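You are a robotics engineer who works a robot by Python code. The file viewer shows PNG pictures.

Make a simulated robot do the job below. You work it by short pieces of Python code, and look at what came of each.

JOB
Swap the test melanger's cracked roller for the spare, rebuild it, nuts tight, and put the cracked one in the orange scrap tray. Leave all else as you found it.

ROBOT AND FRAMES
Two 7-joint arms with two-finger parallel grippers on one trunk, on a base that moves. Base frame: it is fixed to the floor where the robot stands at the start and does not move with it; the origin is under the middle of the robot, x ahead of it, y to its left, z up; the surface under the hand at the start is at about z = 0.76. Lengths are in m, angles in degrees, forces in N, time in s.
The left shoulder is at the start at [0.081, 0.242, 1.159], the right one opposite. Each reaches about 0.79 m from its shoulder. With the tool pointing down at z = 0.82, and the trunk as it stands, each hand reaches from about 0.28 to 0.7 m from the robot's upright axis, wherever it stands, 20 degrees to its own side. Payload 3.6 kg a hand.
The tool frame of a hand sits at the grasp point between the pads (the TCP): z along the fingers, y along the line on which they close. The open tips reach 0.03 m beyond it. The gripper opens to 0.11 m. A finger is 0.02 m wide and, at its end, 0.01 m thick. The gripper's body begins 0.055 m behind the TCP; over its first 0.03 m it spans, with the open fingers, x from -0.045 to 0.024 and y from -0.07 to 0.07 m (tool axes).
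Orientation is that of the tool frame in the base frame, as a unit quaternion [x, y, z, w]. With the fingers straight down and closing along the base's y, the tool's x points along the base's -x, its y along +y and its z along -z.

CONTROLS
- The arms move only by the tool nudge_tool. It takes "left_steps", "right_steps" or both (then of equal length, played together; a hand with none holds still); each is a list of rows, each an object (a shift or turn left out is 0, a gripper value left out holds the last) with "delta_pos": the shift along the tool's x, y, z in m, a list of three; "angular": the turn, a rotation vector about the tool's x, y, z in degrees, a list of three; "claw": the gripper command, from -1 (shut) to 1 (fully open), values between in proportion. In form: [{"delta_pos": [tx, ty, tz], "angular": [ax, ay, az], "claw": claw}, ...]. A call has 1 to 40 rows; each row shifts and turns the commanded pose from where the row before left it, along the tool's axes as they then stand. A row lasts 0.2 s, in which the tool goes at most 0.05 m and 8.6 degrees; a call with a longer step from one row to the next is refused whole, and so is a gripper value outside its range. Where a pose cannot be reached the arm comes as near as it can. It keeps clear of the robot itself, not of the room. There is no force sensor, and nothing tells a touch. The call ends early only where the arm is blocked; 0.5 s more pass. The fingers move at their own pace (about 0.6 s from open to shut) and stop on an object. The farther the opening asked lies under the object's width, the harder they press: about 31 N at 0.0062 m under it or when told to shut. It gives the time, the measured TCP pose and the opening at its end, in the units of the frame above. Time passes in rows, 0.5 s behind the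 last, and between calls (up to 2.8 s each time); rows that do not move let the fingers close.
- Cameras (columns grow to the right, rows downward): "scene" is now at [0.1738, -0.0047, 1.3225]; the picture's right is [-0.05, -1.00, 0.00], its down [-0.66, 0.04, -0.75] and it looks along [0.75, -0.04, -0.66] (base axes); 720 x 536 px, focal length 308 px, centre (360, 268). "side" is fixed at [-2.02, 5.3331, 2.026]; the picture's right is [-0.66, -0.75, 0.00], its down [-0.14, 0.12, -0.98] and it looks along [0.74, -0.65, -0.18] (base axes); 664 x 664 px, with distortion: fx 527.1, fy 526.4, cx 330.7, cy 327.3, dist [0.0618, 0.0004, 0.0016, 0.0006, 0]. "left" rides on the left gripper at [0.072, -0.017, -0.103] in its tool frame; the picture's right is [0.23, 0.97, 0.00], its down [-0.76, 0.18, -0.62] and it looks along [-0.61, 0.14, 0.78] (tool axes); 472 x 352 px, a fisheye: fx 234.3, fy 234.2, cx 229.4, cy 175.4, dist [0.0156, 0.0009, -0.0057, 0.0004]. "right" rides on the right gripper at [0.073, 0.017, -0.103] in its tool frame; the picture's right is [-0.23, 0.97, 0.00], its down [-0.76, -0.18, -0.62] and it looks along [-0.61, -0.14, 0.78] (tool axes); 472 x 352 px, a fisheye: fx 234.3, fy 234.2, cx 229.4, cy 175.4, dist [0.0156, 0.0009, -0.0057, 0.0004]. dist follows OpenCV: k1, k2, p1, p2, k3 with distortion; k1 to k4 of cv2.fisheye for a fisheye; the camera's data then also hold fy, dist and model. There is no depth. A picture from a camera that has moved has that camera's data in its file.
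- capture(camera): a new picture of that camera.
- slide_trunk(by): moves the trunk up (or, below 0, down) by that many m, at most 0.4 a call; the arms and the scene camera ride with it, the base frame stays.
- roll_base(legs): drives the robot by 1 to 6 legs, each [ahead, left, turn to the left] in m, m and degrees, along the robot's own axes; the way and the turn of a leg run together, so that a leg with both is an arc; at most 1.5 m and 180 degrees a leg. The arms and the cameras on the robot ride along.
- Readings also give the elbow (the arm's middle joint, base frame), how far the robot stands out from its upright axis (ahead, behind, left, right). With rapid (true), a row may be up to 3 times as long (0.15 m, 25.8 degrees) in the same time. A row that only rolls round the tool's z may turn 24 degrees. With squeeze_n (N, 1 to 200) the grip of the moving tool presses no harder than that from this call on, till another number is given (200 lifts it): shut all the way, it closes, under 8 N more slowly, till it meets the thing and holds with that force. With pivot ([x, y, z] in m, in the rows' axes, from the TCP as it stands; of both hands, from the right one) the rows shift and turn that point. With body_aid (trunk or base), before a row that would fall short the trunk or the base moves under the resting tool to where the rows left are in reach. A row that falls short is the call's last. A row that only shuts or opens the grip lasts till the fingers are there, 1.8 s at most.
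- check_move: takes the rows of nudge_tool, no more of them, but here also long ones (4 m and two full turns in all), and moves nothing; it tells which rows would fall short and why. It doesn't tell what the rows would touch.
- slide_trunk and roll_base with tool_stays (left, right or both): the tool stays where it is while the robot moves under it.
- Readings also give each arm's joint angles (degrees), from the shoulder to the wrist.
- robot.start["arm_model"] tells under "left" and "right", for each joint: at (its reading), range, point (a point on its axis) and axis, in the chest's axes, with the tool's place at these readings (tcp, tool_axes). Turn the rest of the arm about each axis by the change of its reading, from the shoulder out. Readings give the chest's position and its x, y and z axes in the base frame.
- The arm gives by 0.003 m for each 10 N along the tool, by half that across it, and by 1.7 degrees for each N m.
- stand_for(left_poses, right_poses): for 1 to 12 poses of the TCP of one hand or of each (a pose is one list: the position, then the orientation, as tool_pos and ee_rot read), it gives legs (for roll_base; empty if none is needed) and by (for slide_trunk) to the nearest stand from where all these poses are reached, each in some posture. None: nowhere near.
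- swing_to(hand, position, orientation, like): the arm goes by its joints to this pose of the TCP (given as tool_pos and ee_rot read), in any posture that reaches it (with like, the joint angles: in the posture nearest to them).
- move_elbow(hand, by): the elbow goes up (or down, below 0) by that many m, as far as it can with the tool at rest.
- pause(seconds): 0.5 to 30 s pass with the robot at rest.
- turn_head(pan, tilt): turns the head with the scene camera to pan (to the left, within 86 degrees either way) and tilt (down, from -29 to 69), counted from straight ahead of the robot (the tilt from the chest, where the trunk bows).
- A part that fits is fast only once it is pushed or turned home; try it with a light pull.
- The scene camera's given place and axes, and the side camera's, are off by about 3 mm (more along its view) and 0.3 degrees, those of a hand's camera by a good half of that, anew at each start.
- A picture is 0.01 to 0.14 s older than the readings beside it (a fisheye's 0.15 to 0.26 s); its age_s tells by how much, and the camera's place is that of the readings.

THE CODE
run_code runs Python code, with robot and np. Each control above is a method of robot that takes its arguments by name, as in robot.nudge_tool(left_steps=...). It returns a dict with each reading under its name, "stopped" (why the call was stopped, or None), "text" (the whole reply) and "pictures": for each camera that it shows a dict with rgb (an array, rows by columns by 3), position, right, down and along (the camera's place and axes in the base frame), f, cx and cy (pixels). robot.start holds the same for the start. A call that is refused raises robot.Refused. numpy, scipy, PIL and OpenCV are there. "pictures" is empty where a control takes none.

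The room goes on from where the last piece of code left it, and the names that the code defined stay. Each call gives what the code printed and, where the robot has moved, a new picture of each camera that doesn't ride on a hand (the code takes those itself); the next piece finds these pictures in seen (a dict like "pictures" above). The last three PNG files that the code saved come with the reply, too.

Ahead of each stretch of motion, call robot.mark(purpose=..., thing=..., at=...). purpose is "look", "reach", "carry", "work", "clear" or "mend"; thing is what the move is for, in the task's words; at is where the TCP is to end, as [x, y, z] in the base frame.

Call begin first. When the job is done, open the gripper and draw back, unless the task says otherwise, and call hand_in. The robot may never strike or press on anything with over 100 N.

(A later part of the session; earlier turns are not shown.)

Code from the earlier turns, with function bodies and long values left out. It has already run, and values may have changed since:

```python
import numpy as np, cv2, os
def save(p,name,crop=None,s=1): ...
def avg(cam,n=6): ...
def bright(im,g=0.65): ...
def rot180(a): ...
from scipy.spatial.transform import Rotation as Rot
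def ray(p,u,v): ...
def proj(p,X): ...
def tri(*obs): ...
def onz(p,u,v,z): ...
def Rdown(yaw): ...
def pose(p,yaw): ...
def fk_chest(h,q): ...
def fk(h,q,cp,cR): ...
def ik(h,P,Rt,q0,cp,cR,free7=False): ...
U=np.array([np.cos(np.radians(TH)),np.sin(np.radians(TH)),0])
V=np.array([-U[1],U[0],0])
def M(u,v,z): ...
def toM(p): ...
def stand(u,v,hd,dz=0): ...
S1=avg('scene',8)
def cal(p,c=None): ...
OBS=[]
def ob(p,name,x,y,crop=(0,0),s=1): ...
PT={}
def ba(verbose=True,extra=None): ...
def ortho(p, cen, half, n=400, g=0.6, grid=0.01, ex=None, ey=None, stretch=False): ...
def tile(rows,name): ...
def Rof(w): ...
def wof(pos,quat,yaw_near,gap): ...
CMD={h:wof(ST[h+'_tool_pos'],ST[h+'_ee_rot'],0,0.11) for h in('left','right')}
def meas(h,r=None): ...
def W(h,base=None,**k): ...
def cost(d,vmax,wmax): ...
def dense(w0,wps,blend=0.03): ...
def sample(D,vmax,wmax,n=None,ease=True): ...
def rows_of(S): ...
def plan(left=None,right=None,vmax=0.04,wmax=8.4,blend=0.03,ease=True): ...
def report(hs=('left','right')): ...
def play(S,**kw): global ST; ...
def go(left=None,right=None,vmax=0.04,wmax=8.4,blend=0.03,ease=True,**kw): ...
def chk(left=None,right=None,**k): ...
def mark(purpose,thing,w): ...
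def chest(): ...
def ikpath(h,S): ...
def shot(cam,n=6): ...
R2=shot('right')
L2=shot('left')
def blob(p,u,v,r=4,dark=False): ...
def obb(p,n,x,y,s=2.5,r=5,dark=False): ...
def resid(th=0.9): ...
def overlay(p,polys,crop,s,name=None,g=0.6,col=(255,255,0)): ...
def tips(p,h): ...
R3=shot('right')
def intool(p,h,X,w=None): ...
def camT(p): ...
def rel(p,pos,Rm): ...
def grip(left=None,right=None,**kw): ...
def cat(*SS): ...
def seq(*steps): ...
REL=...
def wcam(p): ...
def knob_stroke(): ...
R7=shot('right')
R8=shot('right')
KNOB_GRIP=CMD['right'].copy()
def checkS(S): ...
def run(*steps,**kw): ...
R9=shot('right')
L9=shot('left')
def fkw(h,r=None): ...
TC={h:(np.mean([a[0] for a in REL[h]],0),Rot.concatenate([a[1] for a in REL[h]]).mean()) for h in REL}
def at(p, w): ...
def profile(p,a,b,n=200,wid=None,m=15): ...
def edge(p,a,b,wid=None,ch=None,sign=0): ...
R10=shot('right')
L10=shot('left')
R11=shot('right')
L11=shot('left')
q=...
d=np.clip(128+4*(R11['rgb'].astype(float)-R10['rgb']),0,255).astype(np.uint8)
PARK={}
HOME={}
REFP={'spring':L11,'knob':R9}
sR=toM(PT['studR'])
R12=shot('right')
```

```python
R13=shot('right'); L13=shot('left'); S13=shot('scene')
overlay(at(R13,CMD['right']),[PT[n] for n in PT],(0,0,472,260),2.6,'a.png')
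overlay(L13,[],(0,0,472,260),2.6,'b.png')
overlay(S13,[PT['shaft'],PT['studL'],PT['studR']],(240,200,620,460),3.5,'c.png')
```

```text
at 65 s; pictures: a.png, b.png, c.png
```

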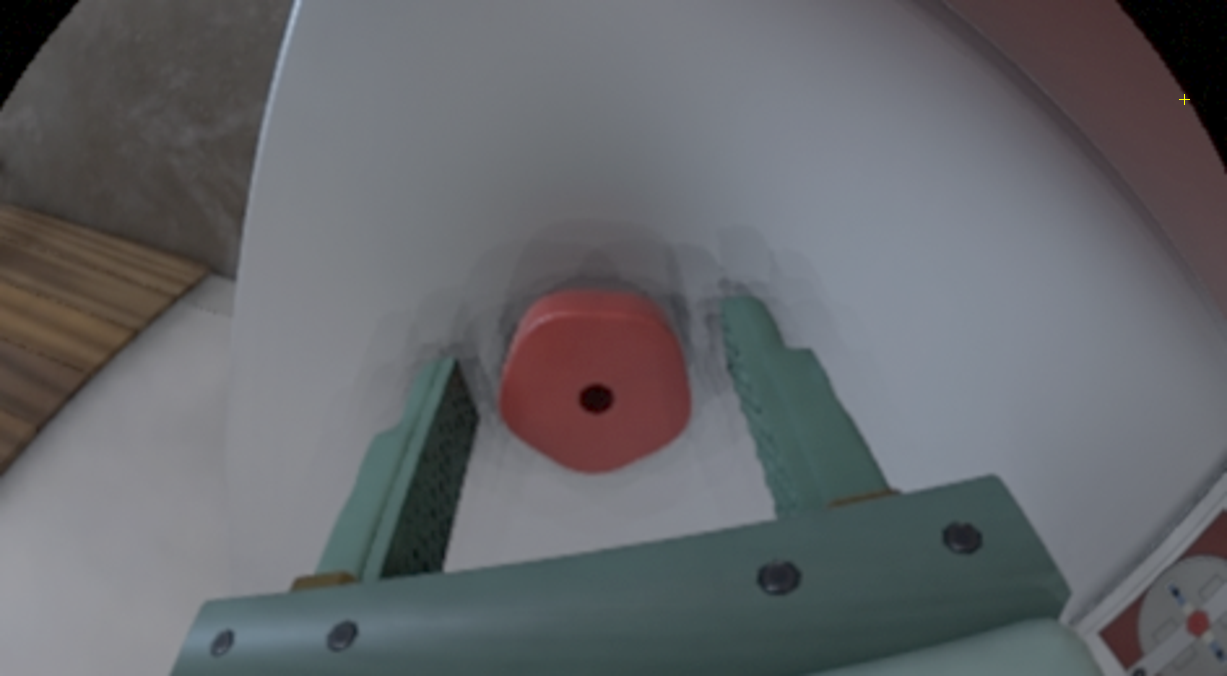

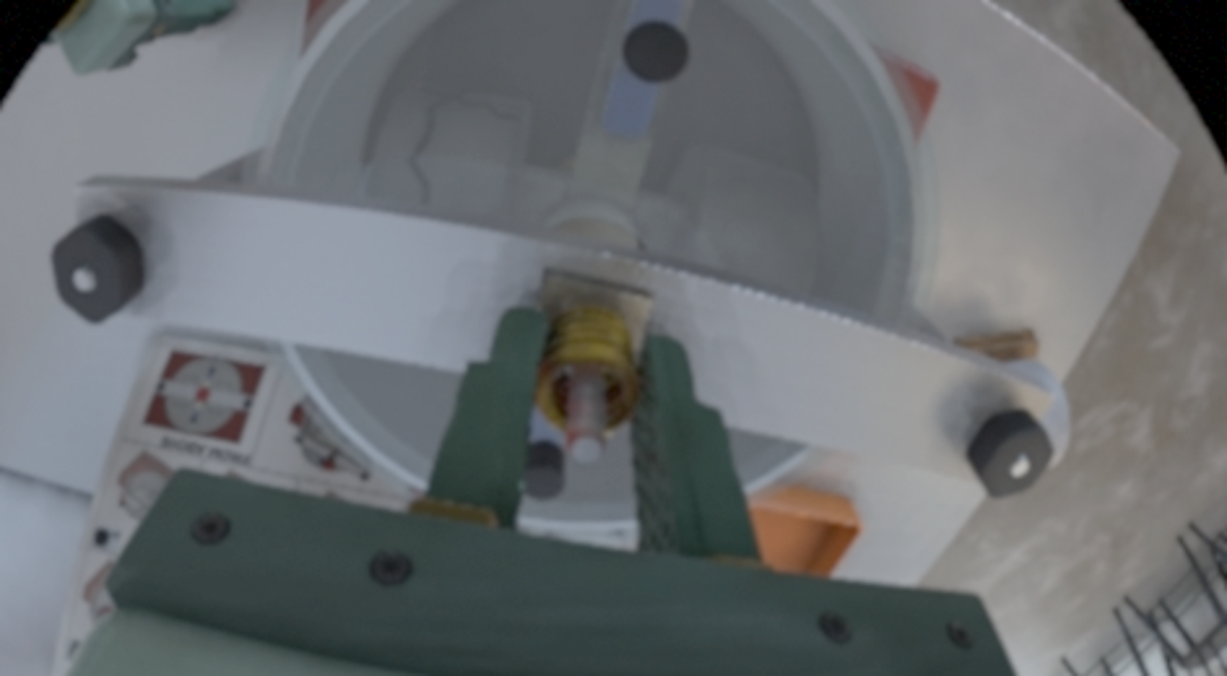

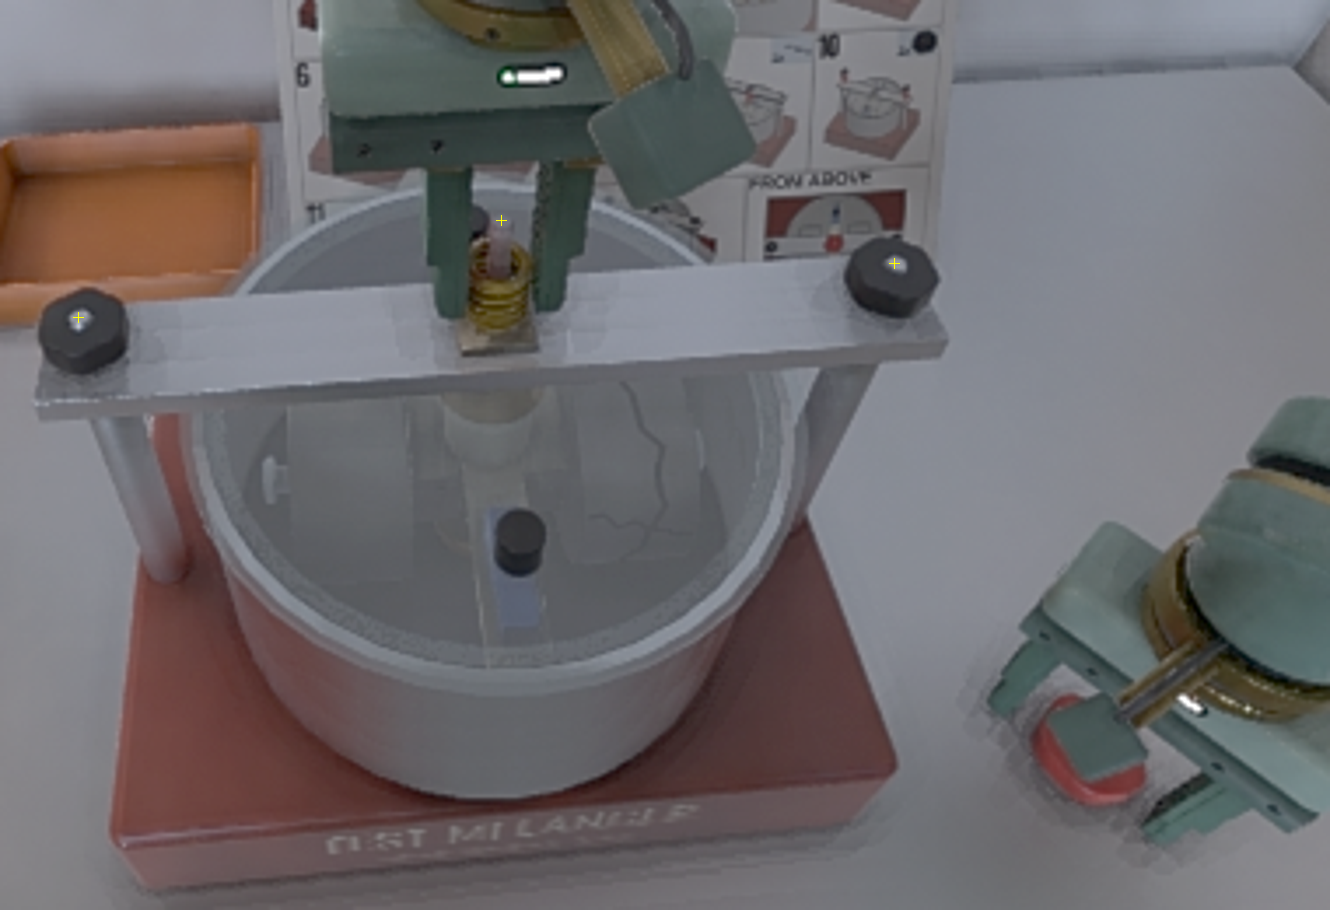

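```python
REFP['knob_table']=R13
mark('carry','spring to the table',[-0.07,0.27,0.802])
run(dict(right=[dict(z=0.87,yaw=-60),dict(z=1.07,yaw=-170,gap=0.055),dict(u=sR[0]+0.001,v=sR[1],z=1.075,yaw=-300,gap=0.05)],
         left=[dict(z=1.125),dict(u=-0.07,v=0.27,z=1.11,yaw=10),dict(z=0.812)],blend=0.04,vmax=0.035))
```

```text
t 72.2 rows 32 ["left joints allow a turn about the tool's z of: [80.0, -310.0]", "right joints allow a turn about the tool's z of: [50.0, -320.0]"]
left cmd [-0.07   0.27   0.812 10.     0.     0.     0.   ] | err mm [-1.8 -1.8  0.9] deg [-0.2  0.   0. ] gap 0.0233 | q [89.8, 52.4, -113.2, 128.9, -139.6, 83.5, -112.0]
right cmd [   0.0012   -0.149     1.075  -300.        0.        0.        0.05  ] | err mm [ 0.   0.5 -1.7] deg [ 0.28 -0.1  -0.05] gap 0.0496 | q [108.7, 49.5, -80.3, 117.7, -122.3, 127.5, 144.3]
at 72 s; pictures: scene, side
```

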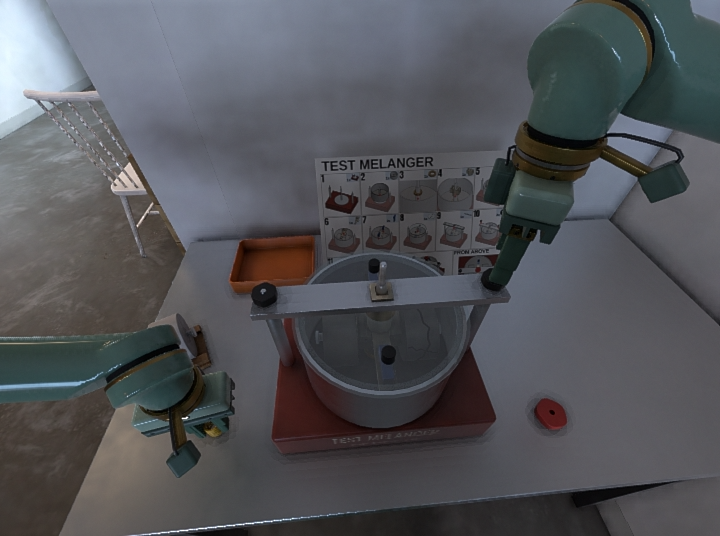

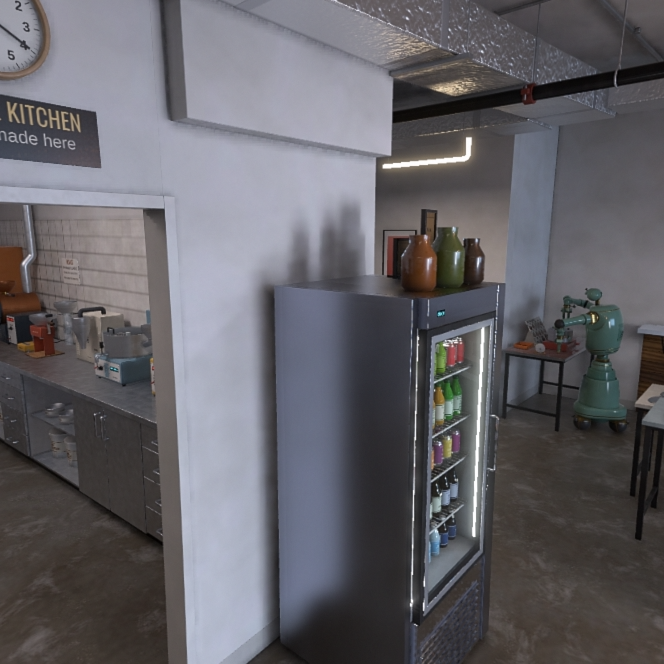

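```python
R14=shot('right'); L14=shot('left'); S14=shot('scene')
overlay(at(R14,CMD['right']),[PT[n] for n in PT],(0,0,472,260),2.6,'a.png')
overlay(L14,[],(0,0,472,260),2.6,'b.png')
overlay(S14,[],(340,240,430,335),10,'c.png')
```

```text
at 72 s; pictures: a.png, b.png, c.png
```

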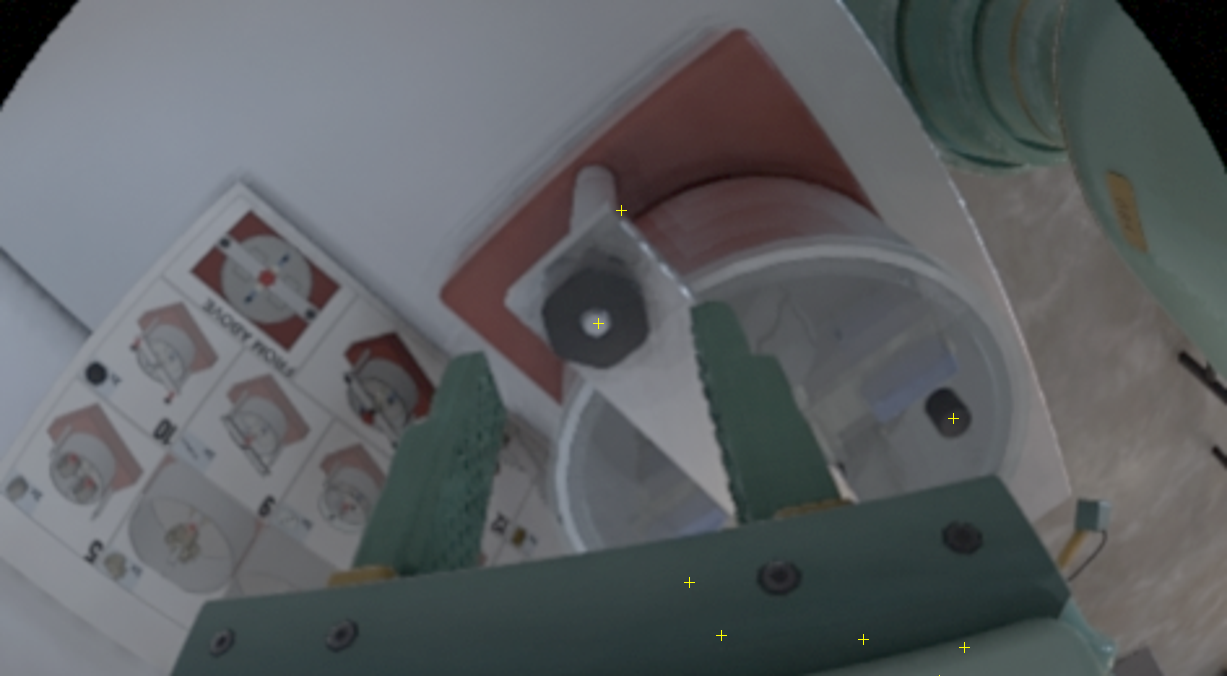

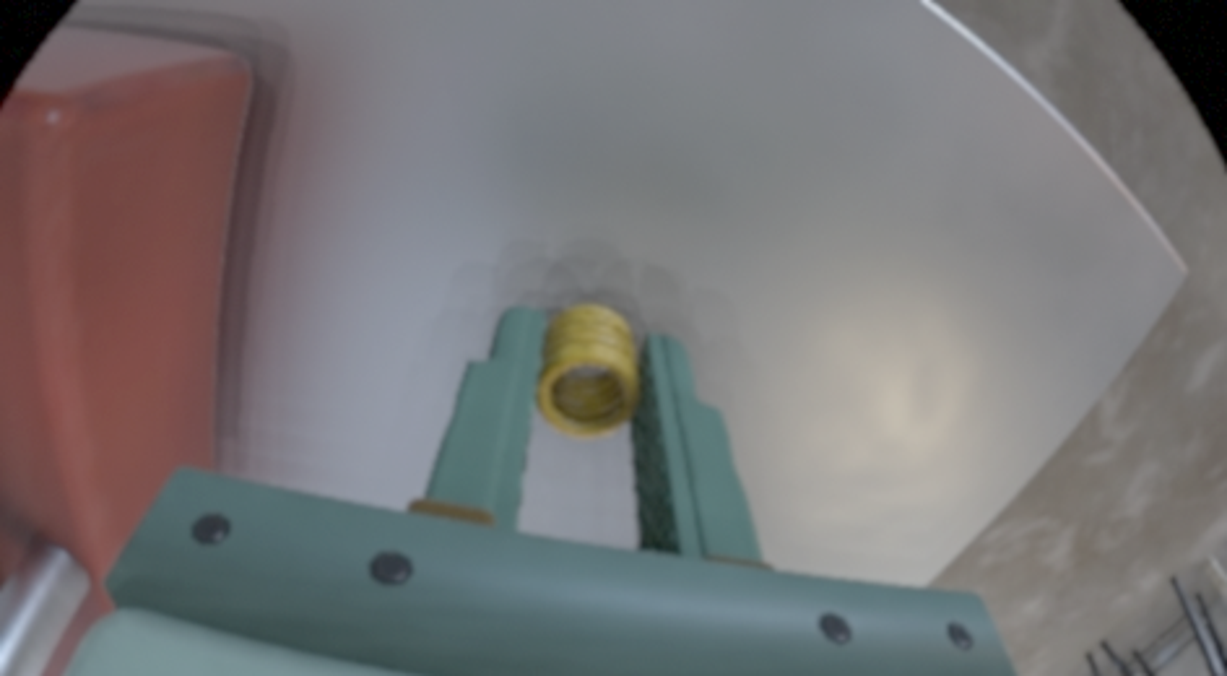

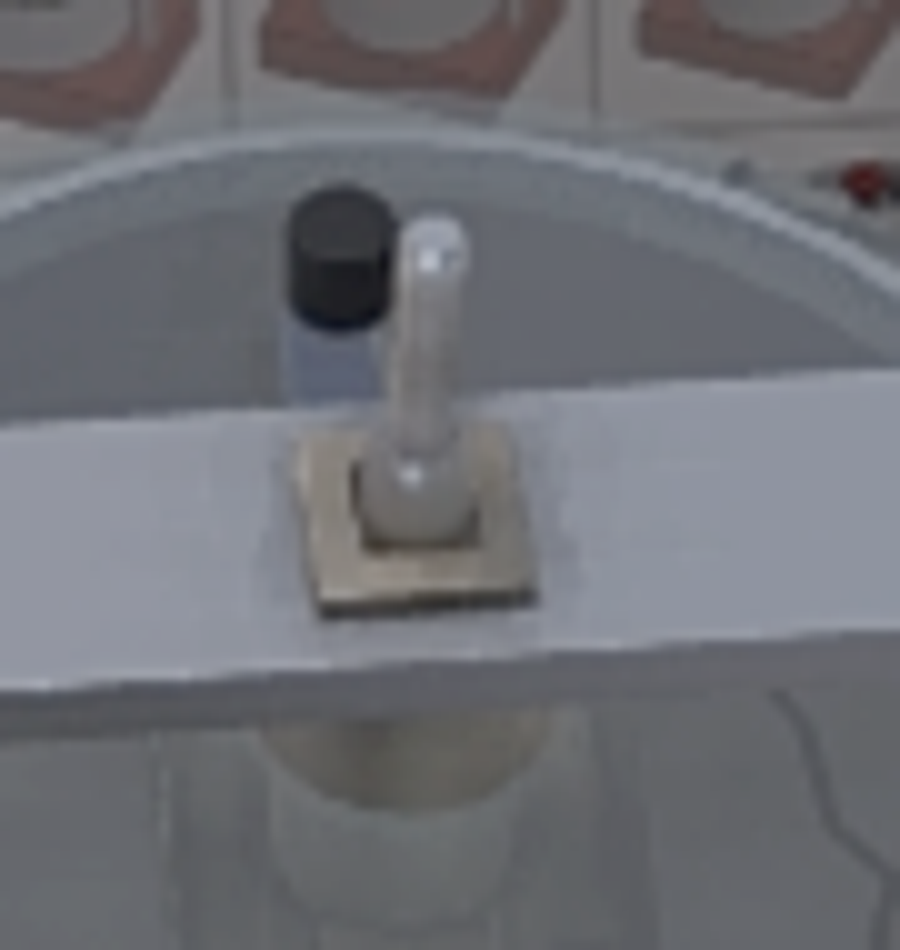

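```python
OFF={'right':np.array([-0.0007,0.0001,-0.0004,0,0,0,0]),'left':np.array([-0.0016,-0.0010,0.0012,0,0,0,0])}
def fix(p):
    if p['cam']!='scene' and 'cmd' in p and not p.get('fixed'):
        q=at(p,p['cmd'][p['cam']]+OFF[p['cam']]); p['raw']={k:p[k] for k in('position','right','down','along')}
        for k in('position','right','down','along'): p[k]=q[k]
        p['fixed']=True
    return p
for p in (R2,R3,L2,L9,L10,L13,R14,L14,R13): fix(p)
obb(R14,'studR',596,323,s=2.6,r=8); ob(R14,'pegN',953,419,s=2.6)
obb(L13,'studR',84,279,s=2.6,r=6); obb(L13,'studL',1018,466,s=2.6,r=6); ob(L13,'pegN',656,50,s=2.6); ob(L10,'shaft',576,618,(100,40),4.5); ob(L10,'pegF',491,666,(100,40),4.5)
OBS[:]=[o for o in OBS if not o[1].startswith('br')]
ba(); resid(0.7)
tile([[ortho(p,M(0.0002,-0.149,1.005),0.035,440,grid=0.005) for p in (R14,L9,S1)],[ortho(p,M(0.0026,0.1467,1.005),0.035,440,grid=0.005) for p in (R2,L2,S1)]],'a.png')
```

```text
studR 229.4 124.67 given 229.23076923076923 124.23076923076923
studR 32.09 107.93 given 32.30769230769231 107.3076923076923
studL 392.59 179.88 given 391.53846153846155 179.23076923076923
pegF [ 0.6138 -0.1412  0.9843] [ 0.0765 -0.0015  0.9843] [0.5 0.4 1.5]
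pegN [ 0.4667 -0.1638  0.9837] [-0.0723 -0.0002  0.9837] [0.4 0.4 1.4]
shaft [ 0.5401 -0.1522  1.0573] [ 0.0021 -0.0005  1.0573] [0.3 0.3 1.3]
studL [ 0.5181 -0.0061  1.0214] [0.0036 0.1472 1.0214] [0.5 0.5 1.4]
studR [ 0.5625 -0.298   1.022 ] [ 0.0008 -0.148   1.022 ] [0.4 0.4 1.4]
tray1 [0.7171 0.1778 0.7987] [0.2295 0.2969 0.7987] [3.7 1.7 5. ]
scene [ 0.1 -1.6  2.8] [-0.15  0.11  0.16]
left [1.7 1.1 0. ] [-0.02  0.07  0.11]
right [ 1.1 -1.2  0.3] [ 0.01 -0.03  0.15]
rms 0.2877340506441365 max 0.9938169131423784
21 left pegN [ 0.9 -0.4]
22 left pegF [0.3 0.8]
31 right pegN [0.5 1.1]
38 right studR [ 0.1 -0.9]
41 left studL [-0.9 -0.7]
42 left pegN [-0.7 -1.1]
46 right pegN [-0.8  0. ]
49 left pegN [0.9 1.9]
at 72 s; pictures: a.png
```

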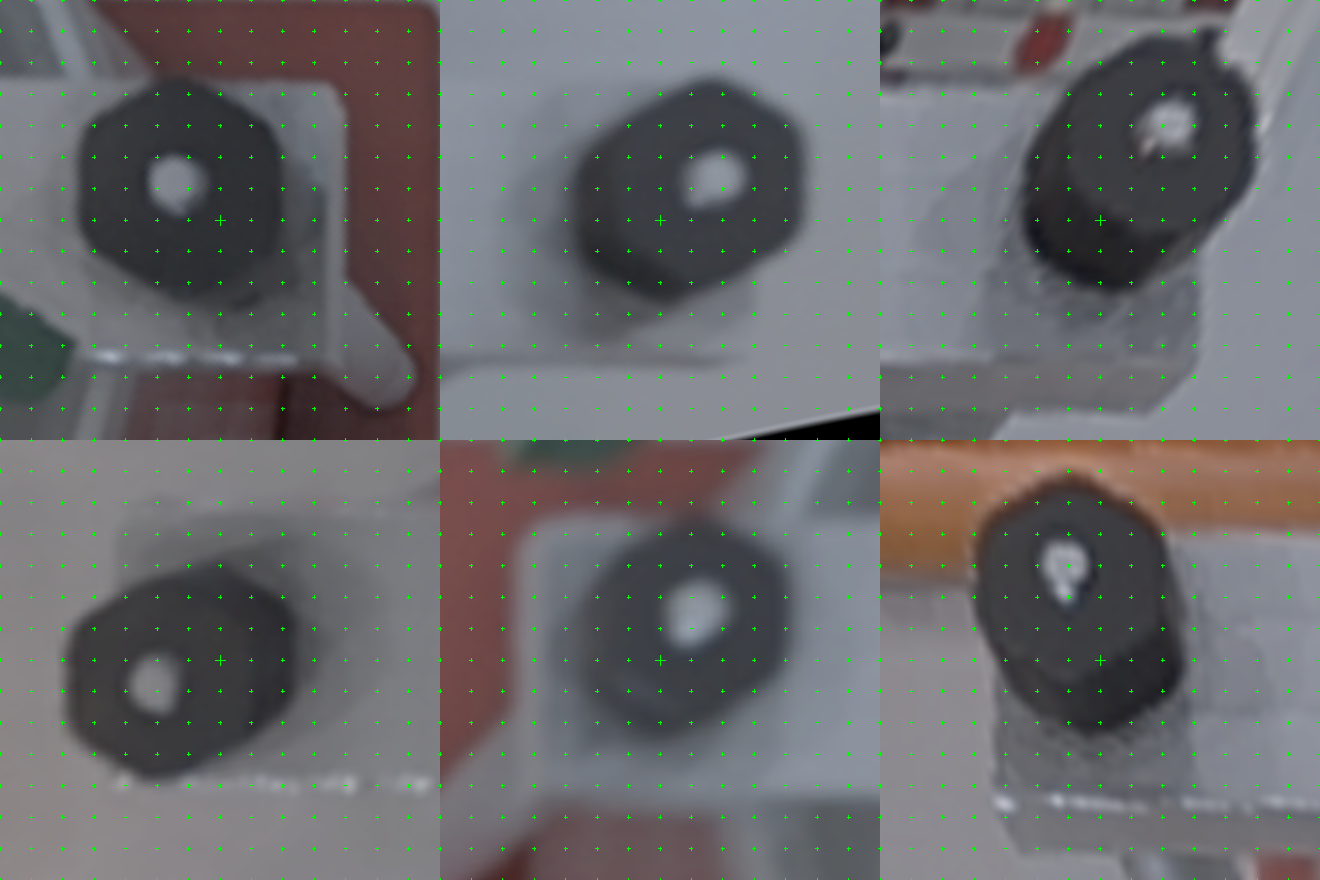

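```python
run(dict(left=dict(z=0.7965),vmax=0.008))
play(seq(dict(left=dict(z=0.798)),('grip',{'left':0.045})))
PARK['spring']=CMD['left'].copy(); REFP['spring_table']=shot('left')
mark('reach','black bridge nuts',[0.0052,0.1482,1.037])
run(dict(left=[dict(z=0.87),dict(u=-0.04,v=0.25,z=1.085),dict(u=0.0052,v=0.1482,z=1.085,yaw=0,gap=0.048),dict(z=1.06)],blend=0.03,vmax=0.04),
    dict(left=dict(z=1.037),right=dict(u=0.0012,v=-0.1484,z=1.0385,gap=0.048),vmax=0.015))
```

```text
t 73.0 rows 2 ["left joints allow a turn about the tool's z of: [80.0, -310.0]"]
left cmd [-0.07    0.27    0.7965 10.      0.      0.      0.    ] | err mm [-2.7 -2.4  2.6] deg [-0.2  0.   0. ] gap 0.0233 | q [88.0, 51.6, -113.7, 127.2, -140.8, 82.1, -111.4]
t 73.7 rows 2 ["left joints allow a turn about the tool's z of: [80.0, -310.0]"]
left cmd [-0.07   0.27   0.798 10.     0.     0.     0.045] | err mm [-0.7  0.8 -0.4] deg [-0.2  -0.    0.11] gap 0.0456 | q [88.0, 51.7, -113.7, 127.2, -140.8, 82.1, -111.5]
t 77.1 rows 15 ["left joints allow a turn about the tool's z of: [40.0, -330.0]", "right joints allow a turn about the tool's z of: [50.0, -330.0]"]
left cmd [0.0052 0.1482 1.037  0.     0.     0.     0.048 ] | err mm [-1.2 -0.3  0.5] deg [-0.02 -0.21  0.25] gap 0.0478 | q [116.0, 29.6, -95.6, 112.4, -109.3, 105.5, -131.6]
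right cmd [   0.0012   -0.1484    1.0385 -300.        0.        0.        0.048 ] | err mm [ 0.4 -0.7 -1.9] deg [ 0.44 -0.31 -0.15] gap 0.0476 | q [103.6, 50.1, -81.0, 119.7, -124.6, 123.4, 147.1]
at 77 s; pictures: scene, side
```

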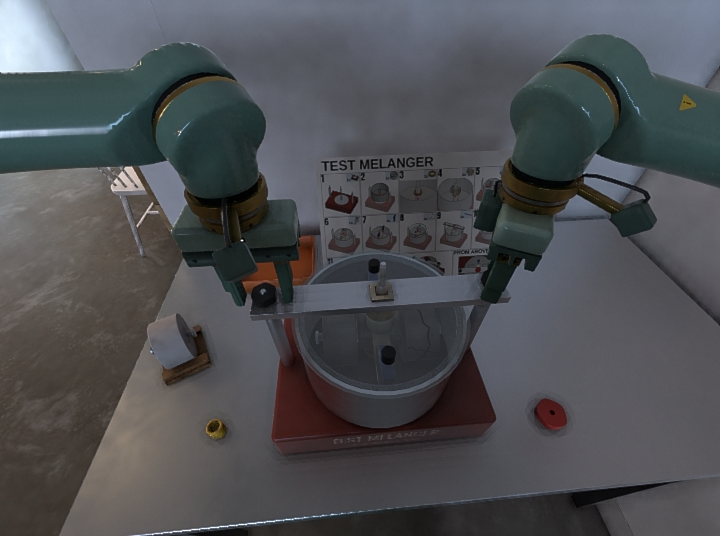

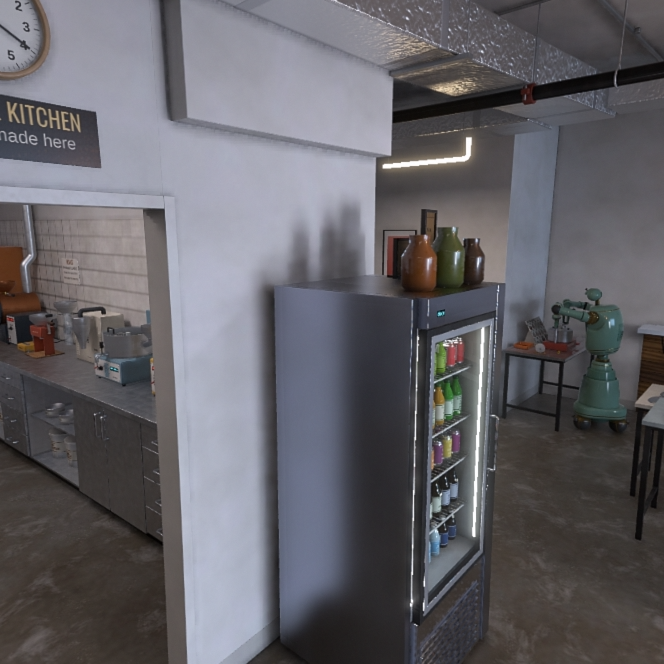

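```python
R15=fix(shot('right')); L15=fix(shot('left')); S15=shot('scene')
def toolortho(p,dz,half=0.035,n=640,grid=0.005,g=0.6):
    h=p['cam']; w=p['cmd'][h]+OFF[h]; Rm=Rof(w)
    return ortho(fix(p),M(*w[:3])+Rm.apply([0,0,dz]),half,n,g=g,grid=grid,ex=Rm.apply([0,1,0]),ey=Rm.apply([1,0,0]))
tile([[toolortho(L15,L15['cmd']['left'][2]+OFF['left'][2]-1.021),toolortho(R15,R15['cmd']['right'][2]+OFF['right'][2]-1.021)]],'a.png')
overlay(REFP['spring_table'],[],(100,40,372,230),3,'b.png')
```

```text
at 77 s; pictures: a.png, b.png
```

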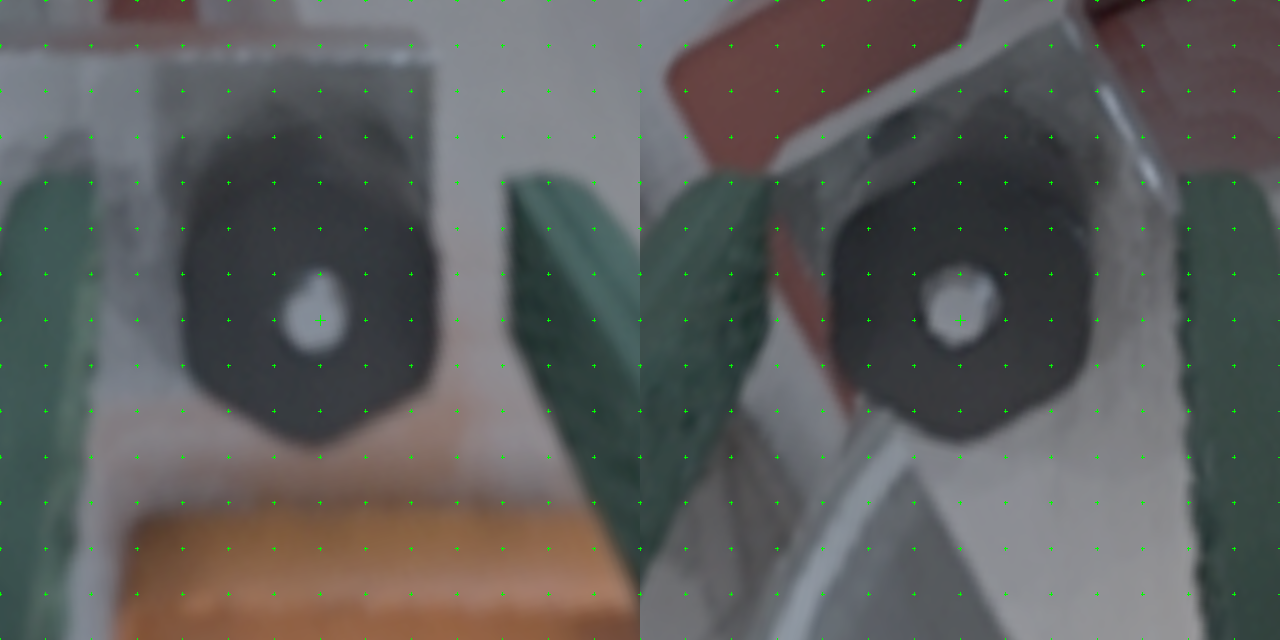

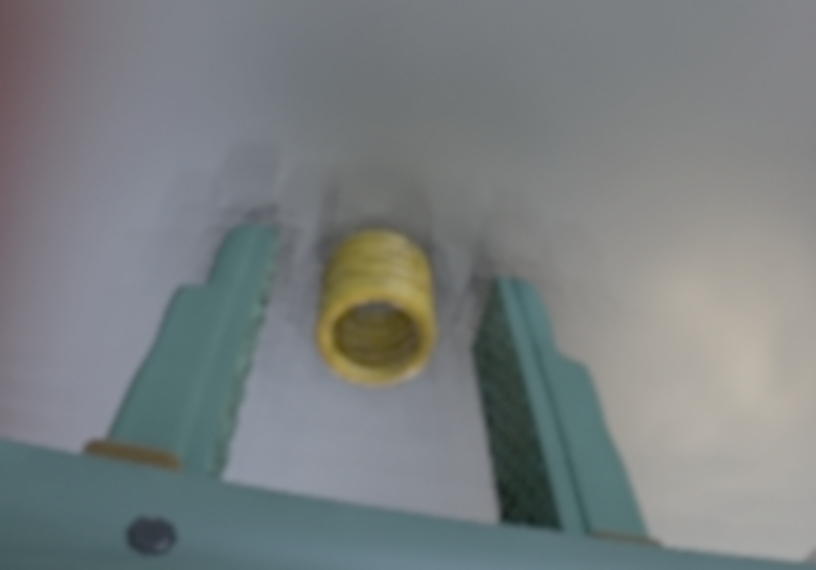

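```python
NUT0={'left':CMD['left'].copy(),'right':CMD['right'].copy()}; NUT0['left'][1]-=0.0005
NS={'left':0,'right':0}; FREE={'left':False,'right':False}
def nut_stroke():
    hs=[h for h in FREE if not FREE[h]]; z={h:NUT0[h][2]+0.001*NS[h] for h in hs}
    if NS[hs[0]]==0: play(seq({h:dict(v=NUT0[h][1],gap=0.04) for h in hs},('grip',{h:0 for h in hs})))
    else: play(seq({h:dict(z=z[h]) for h in hs},('grip',{h:0.046 for h in hs}),dict({h:dict(yaw=NUT0[h][3]) for h in hs},wmax=23),('grip',{h:0 for h in hs})))
    play(seq(dict({h:dict(dyaw=300,z=z[h]+0.0065) for h in hs},wmax=20)))
    for h in hs:
        NS[h]+=1; lag=meas(h)[2]-CMD[h][2]-OFF[h][2]; print(h,NS[h],'lag',round(lag*1000,1)); FREE[h]=lag>-0.0027
mark('work','black bridge nuts: unscrew',NUT0['left'])
nut_stroke()
if not any(FREE.values()): nut_stroke()
R16=fix(shot('right')); L16=fix(shot('left'))
tile([[toolortho(L16,0.017),toolortho(R16,0.017)]],'a.png'); print(FREE)
```

```text
t 78.1 rows 2 ["left joints allow a turn about the tool's z of: [40.0, -330.0]", "right joints allow a turn about the tool's z of: [50.0, -330.0]"]
left cmd [0.0052 0.1477 1.037  0.     0.     0.     0.    ] | err mm [-0.3  0.1  1.1] deg [-0.02 -0.1   0.12] gap 0.0309 | q [116.1, 29.5, -95.6, 112.2, -109.2, 105.5, -131.8]
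right cmd [   0.0012   -0.1484    1.0385 -300.        0.        0.        0.    ] | err mm [ 0.1 -0.7 -2.2] deg [ 0.44  0.25 -0.26] gap 0.0302 | q [103.5, 50.3, -81.0, 120.2, -124.9, 123.1, 147.5]
t 81.9 rows 17 ["left joints allow a turn about the tool's z of: [340.0, -30.0]", "right joints allow a turn about the tool's z of: [350.0, -20.0]"]
left cmd [  0.0052   0.1477   1.0435 300.       0.       0.       0.    ] | err mm [-1.4  0.1 -5. ] deg [ 0.23 -0.19  0.13] gap 0.0309 | q [94.2, 26.9, -69.6, 112.4, -141.3, 139.2, 151.8]
right cmd [ 0.0012 -0.1484  1.045   0.      0.      0.      0.    ] | err mm [ 0.7 -0.9 -7.2] deg [0.2  0.12 0.11] gap 0.0302 | q [127.5, 49.1, -108.8, 120.3, -104.6, 100.5, -144.2]
left 1 lag -6.2
right 1 lag -6.8
t 86.6 rows 18 ["left joints allow a turn about the tool's z of: [40.0, -330.0]", "right joints allow a turn about the tool's z of: [50.0, -330.0]"]
left cmd [0.0052 0.1477 1.038  0.     0.     0.     0.    ] | err mm [-1.9  0.5 -0.2] deg [-0.14  0.1  -0.12] gap 0.0299 | q [120.7, 29.1, -100.9, 112.4, -103.9, 99.5, -130.1]
right cmd [   0.0012   -0.1484    1.0395 -300.        0.        0.        0.    ] | err mm [ 0.7 -0.6 -2.1] deg [-0.14 -0.26  0.01] gap 0.0302 | q [103.6, 50.3, -81.0, 119.9, -124.4, 123.0, 147.6]
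t 90.4 rows 17 ["left joints allow a turn about the tool's z of: [340.0, -30.0]", "right joints allow a turn about the tool's z of: [350.0, -20.0]"]
left cmd [  0.0052   0.1477   1.0445 300.       0.       0.       0.    ] | err mm [-0.3  0.4 -5. ] deg [ 0.23 -0.22  0.29] gap 0.0294 | q [95.1, 27.3, -70.7, 112.3, -139.4, 137.5, 152.9]
right cmd [ 0.0012 -0.1484  1.046   0.      0.      0.      0.    ] | err mm [ 0.3 -0.2 -7.4] deg [ 0.2   0.11 -0.01] gap 0.0301 | q [127.9, 49.1, -109.3, 120.2, -104.2, 100.1, -144.0]
left 2 lag -6.2
right 2 lag -7.0
{'left': np.False_, 'right': np.False_}
at 90 s; pictures: scene, side, a.png
```

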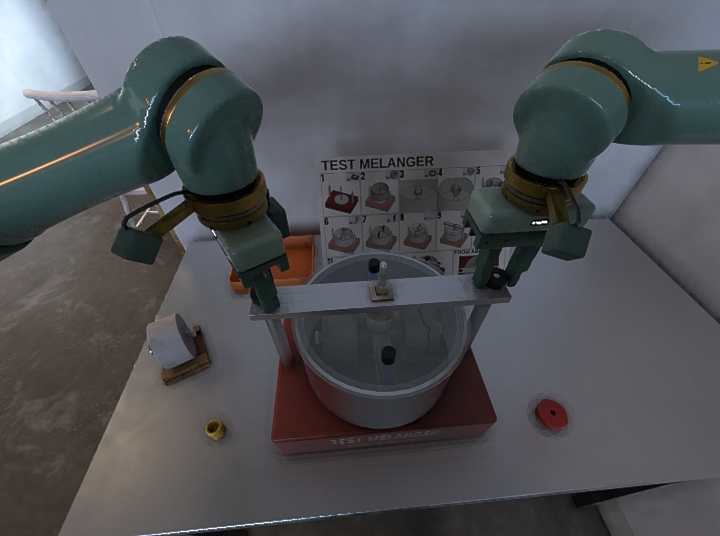

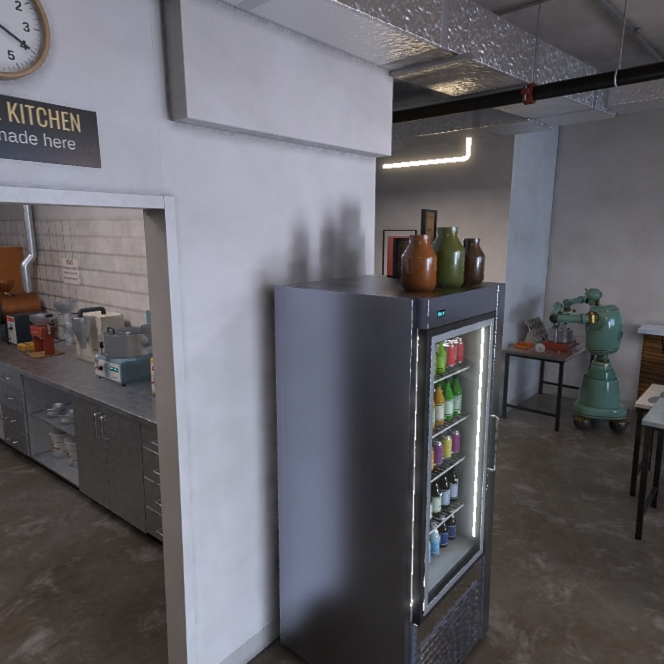

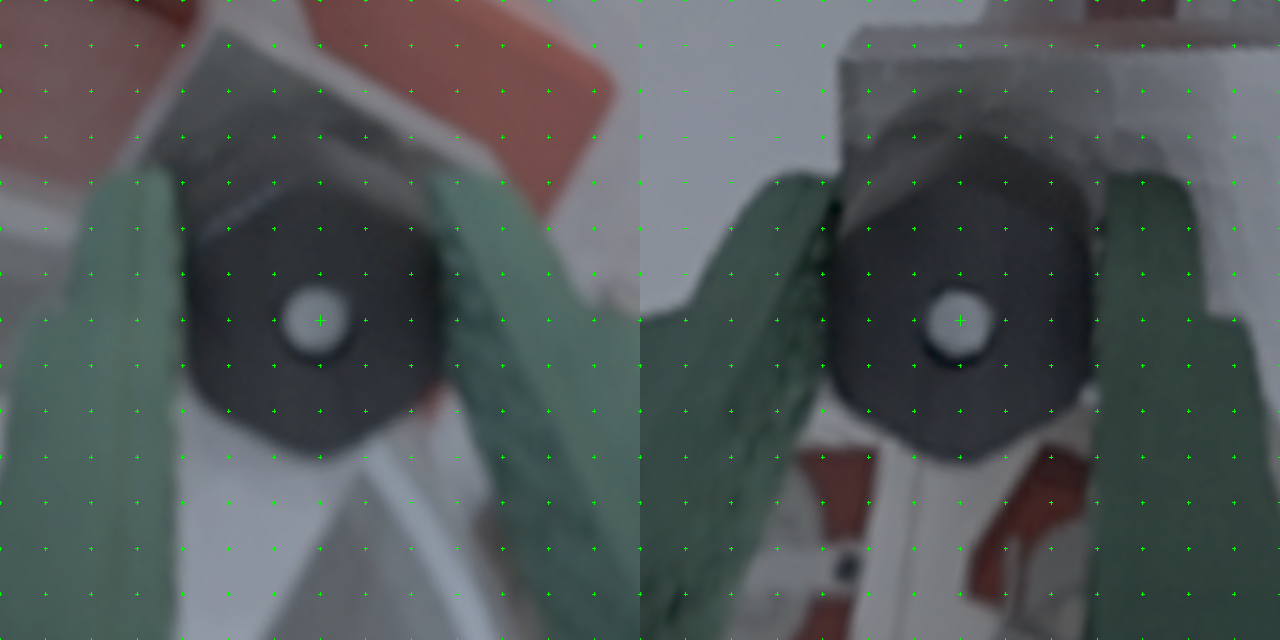

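```python
def nut_stroke():
    hs=[h for h in FREE if not FREE[h]]; z={h:NUT0[h][2]+0.0011*NS[h] for h in hs}
    play(seq({h:dict(z=z[h]) for h in hs},('grip',{h:0.046 for h in hs}),dict({h:dict(yaw=NUT0[h][3]) for h in hs},wmax=23),('grip',{h:0 for h in hs})))
    play(seq(dict({h:dict(dyaw=300,z=z[h]+0.0065) for h in hs},wmax=20)))
    for h in hs:
        NS[h]+=1; lag=meas(h)[2]-CMD[h][2]-OFF[h][2]; print(h,NS[h],'lag',round(lag*1000,1)); FREE[h]=lag>-0.004
while NS['left']<5 and not any(FREE.values()): nut_stroke()
R17=fix(shot('right')); L17=fix(shot('left'))
tile([[toolortho(L17,0.017),toolortho(R17,0.017)]],'a.png'); print(FREE,NS)
```

```text
t 95.7 rows 18 ["left joints allow a turn about the tool's z of: [40.0, -330.0]", "right joints allow a turn about the tool's z of: [50.0, -330.0]"]
left cmd [0.0052 0.1477 1.0392 0.     0.     0.     0.    ] | err mm [-1.6 -0.1 -0.2] deg [-0.14 -0.11  0.01] gap 0.0306 | q [120.8, 29.0, -100.9, 112.1, -103.8, 99.7, -130.4]
right cmd [   0.0012   -0.1484    1.0407 -300.        0.        0.        0.    ] | err mm [ 0.2  0.2 -2.6] deg [ 0.02 -0.05  0.1 ] gap 0.0307 | q [103.8, 50.4, -81.2, 120.0, -124.1, 122.5, 147.9]
t 99.5 rows 17 ["left joints allow a turn about the tool's z of: [340.0, -30.0]", "right joints allow a turn about the tool's z of: [350.0, -20.0]"]
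left cmd [  0.0052   0.1477   1.0457 300.       0.       0.       0.    ] | err mm [-0.3 -1.3 -5.6] deg [ 0.23 -0.28  0.19] gap 0.0303 | q [95.5, 27.3, -71.2, 112.3, -138.5, 136.6, 153.6]
right cmd [ 0.0012 -0.1484  1.0472  0.      0.      0.      0.    ] | err mm [ 0.3 -0.9 -9.3] deg [0.44 0.12 0.11] gap 0.0307 | q [128.0, 49.1, -109.5, 120.3, -104.0, 99.8, -144.2]
left 3 lag -6.8
right 3 lag -8.9
t 104.3 rows 18 ["left joints allow a turn about the tool's z of: [40.0, -330.0]", "right joints allow a turn about the tool's z of: [50.0, -330.0]"]
left cmd [0.0052 0.1477 1.0403 0.     0.     0.     0.    ] | err mm [-0.3 -0.7  0.1] deg [-0.37  0.1  -0.12] gap 0.0304 | q [121.6, 29.1, -101.2, 112.3, -103.0, 99.3, -130.4]
right cmd [   0.0012   -0.1484    1.0418 -300.        0.        0.        0.    ] | err mm [ 0.4  0.3 -1.6] deg [0.02 0.21 0.1 ] gap 0.0298 | q [104.9, 50.7, -81.6, 120.3, -123.5, 122.4, 148.1]
t 108.3 rows 17 ["left joints allow a turn about the tool's z of: [340.0, -30.0]", "right joints allow a turn about the tool's z of: [350.0, -20.0]"]
left cmd [  0.0052   0.1477   1.0468 300.       0.       0.       0.    ] | err mm [-0.9  0.1 -4.8] deg [ 0.39 -0.16 -0.03] gap 0.0304 | q [96.2, 27.7, -72.2, 112.1, -136.7, 134.6, 154.7]
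right cmd [ 0.0012 -0.1484  1.0483  0.      0.      0.      0.    ] | err mm [-1.3  1.2 -6.6] deg [ 0.44 -0.11  0.01] gap 0.0294 | q [126.7, 49.1, -108.2, 119.9, -104.8, 101.2, -144.7]
left 4 lag -6.0
right 4 lag -6.2
t 112.9 rows 18 ["left joints allow a turn about the tool's z of: [40.0, -330.0]", "right joints allow a turn about the tool's z of: [50.0, -330.0]"]
left cmd [0.0052 0.1477 1.0414 0.     0.     0.     0.    ] | err mm [-0.9  0.4  0.3] deg [-0.14 -0.01 -0.11] gap 0.0297 | q [122.2, 28.9, -101.7, 112.2, -102.5, 99.0, -130.2]
right cmd [   0.0012   -0.1484    1.0429 -300.        0.        0.        0.    ] | err mm [-0.5 -1.1 -2.4] deg [-0.14  0.21  0.1 ] gap 0.0306 | q [105.2, 50.7, -81.9, 120.2, -123.3, 122.2, 148.3]
t 116.8 rows 17 ["left joints allow a turn about the tool's z of: [340.0, -30.0]", "right joints allow a turn about the tool's z of: [350.0, -20.0]"]
left cmd [  0.0052   0.1477   1.0479 300.       0.       0.       0.    ] | err mm [-2.5  0.5 -1.2] deg [-0.13 -0.19  0.13] gap 0.0298 | q [98.3, 27.7, -73.4, 111.8, -134.4, 133.5, 155.1]
right cmd [ 0.0012 -0.1484  1.0494  0.      0.      0.      0.    ] | err mm [-0.6 -0.1 -3.3] deg [ 0.32 -0.1   0.24] gap 0.0306 | q [128.5, 49.0, -109.0, 119.6, -103.3, 100.9, -145.1]
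left 5 lag -2.4
right 5 lag -2.9
{'left': np.True_, 'right': np.True_} {'left': 5, 'right': 5}
at 117 s; pictures: scene, side, a.png
```

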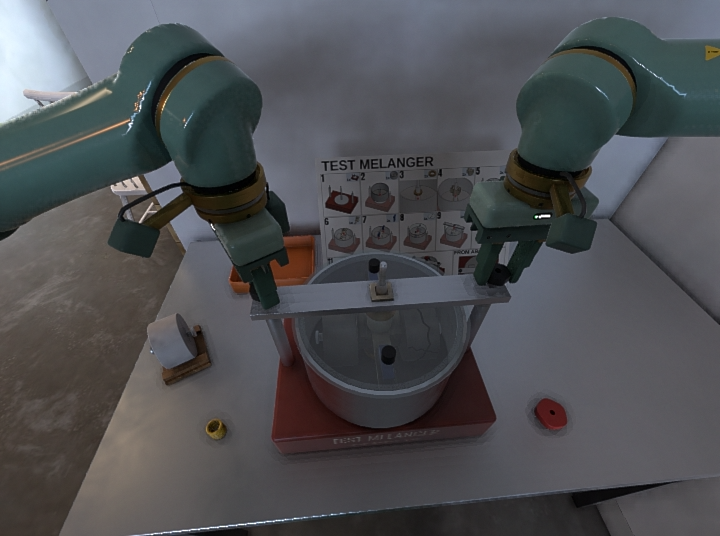

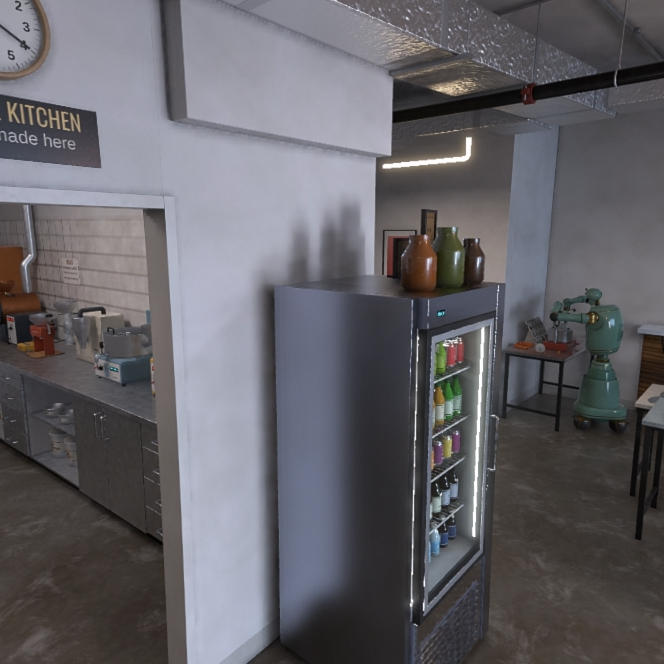

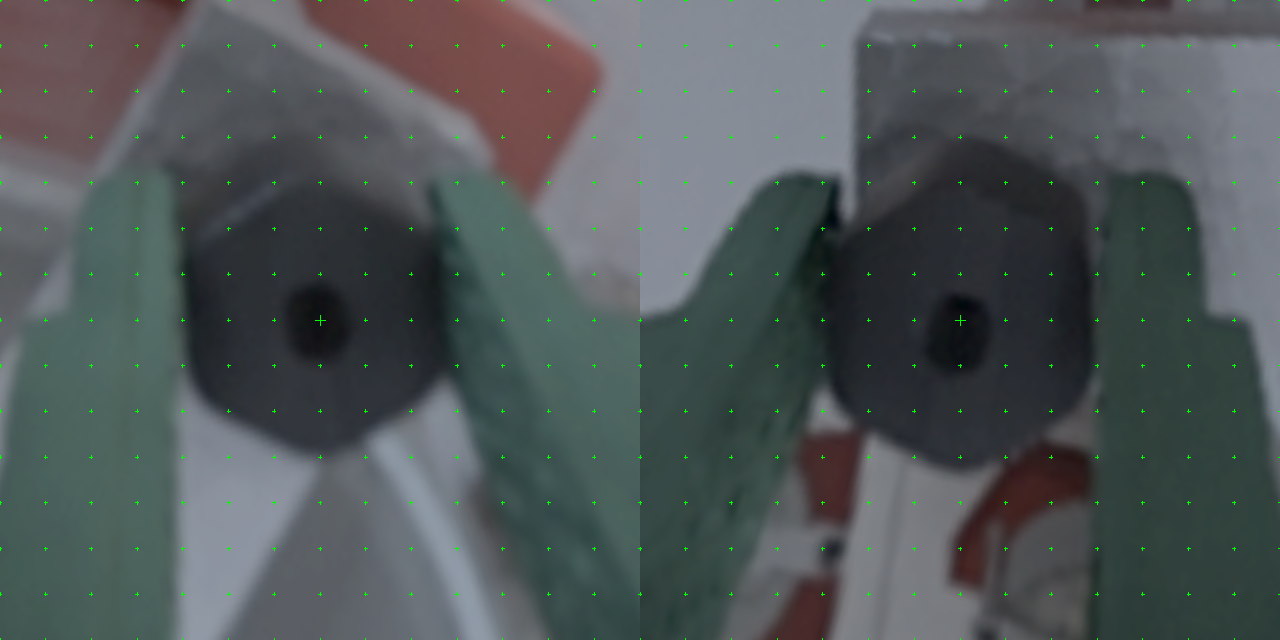

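```python
HOME['nutL']=CMD['left'].copy(); HOME['nutR']=CMD['right'].copy(); REFP['nutL']=L17; REFP['nutR']=R17
mark('carry','black bridge nuts to the table',[-0.08,0.35,0.79])
run(dict(left=dict(dz=0.008),right=dict(dz=0.008),vmax=0.004))
for h in CMD: assert meas(h)[2]-CMD[h][2]>-0.006
run(dict(left=[dict(z=1.09),dict(u=-0.05,v=0.32,z=1.07),dict(u=-0.08,v=0.35,z=0.88),dict(z=0.805)],right=[dict(z=1.09),dict(u=-0.03,v=-0.28,z=1.07,yaw=-30),dict(z=0.88,yaw=-54),dict(z=0.805)],vmax=0.035),
    dict(left=dict(z=0.7903),right=dict(z=0.7915),vmax=0.008))
```

```text
t 117.7 rows 2 ["left joints allow a turn about the tool's z of: [340.0, -40.0]", "right joints allow a turn about the tool's z of: [350.0, -20.0]"]
left cmd [  0.0052   0.1477   1.0559 300.       0.       0.       0.    ] | err mm [-0.5 -1.  -0.7] deg [-0.28 -0.28  0.2 ] gap 0.0298 | q [99.5, 27.6, -73.1, 111.3, -133.8, 134.1, 154.5]
right cmd [ 0.0012 -0.1484  1.0574  0.      0.      0.      0.    ] | err mm [-1.2  0.5 -3.6] deg [ 0.2  -0.1   0.24] gap 0.0306 | q [129.4, 49.0, -108.6, 119.4, -102.8, 101.9, -145.5]
t 121.5 rows 17 ["left joints allow a turn about the tool's z of: [350.0, -20.0]", "right joints allow a turn about the tool's z of: [270.0, -90.0]"]
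left cmd [ -0.08     0.35     0.7903 300.       0.       0.       0.    ] | err mm [-0.2 -1.   3.5] deg [ 0.23  0.09 -0.06] gap 0.0298 | q [56.9, 68.6, -80.3, 127.5, -147.8, 90.1, 155.1]
right cmd [ -0.03    -0.28     0.7915 -54.       0.       0.       0.    ] | err mm [-0.4 -0.8 -0.4] deg [0.24 0.16 0.04] gap 0.0306 | q [98.2, 66.0, -124.2, 115.1, -126.3, 68.5, -90.9]
at 122 s; pictures: scene, side
```

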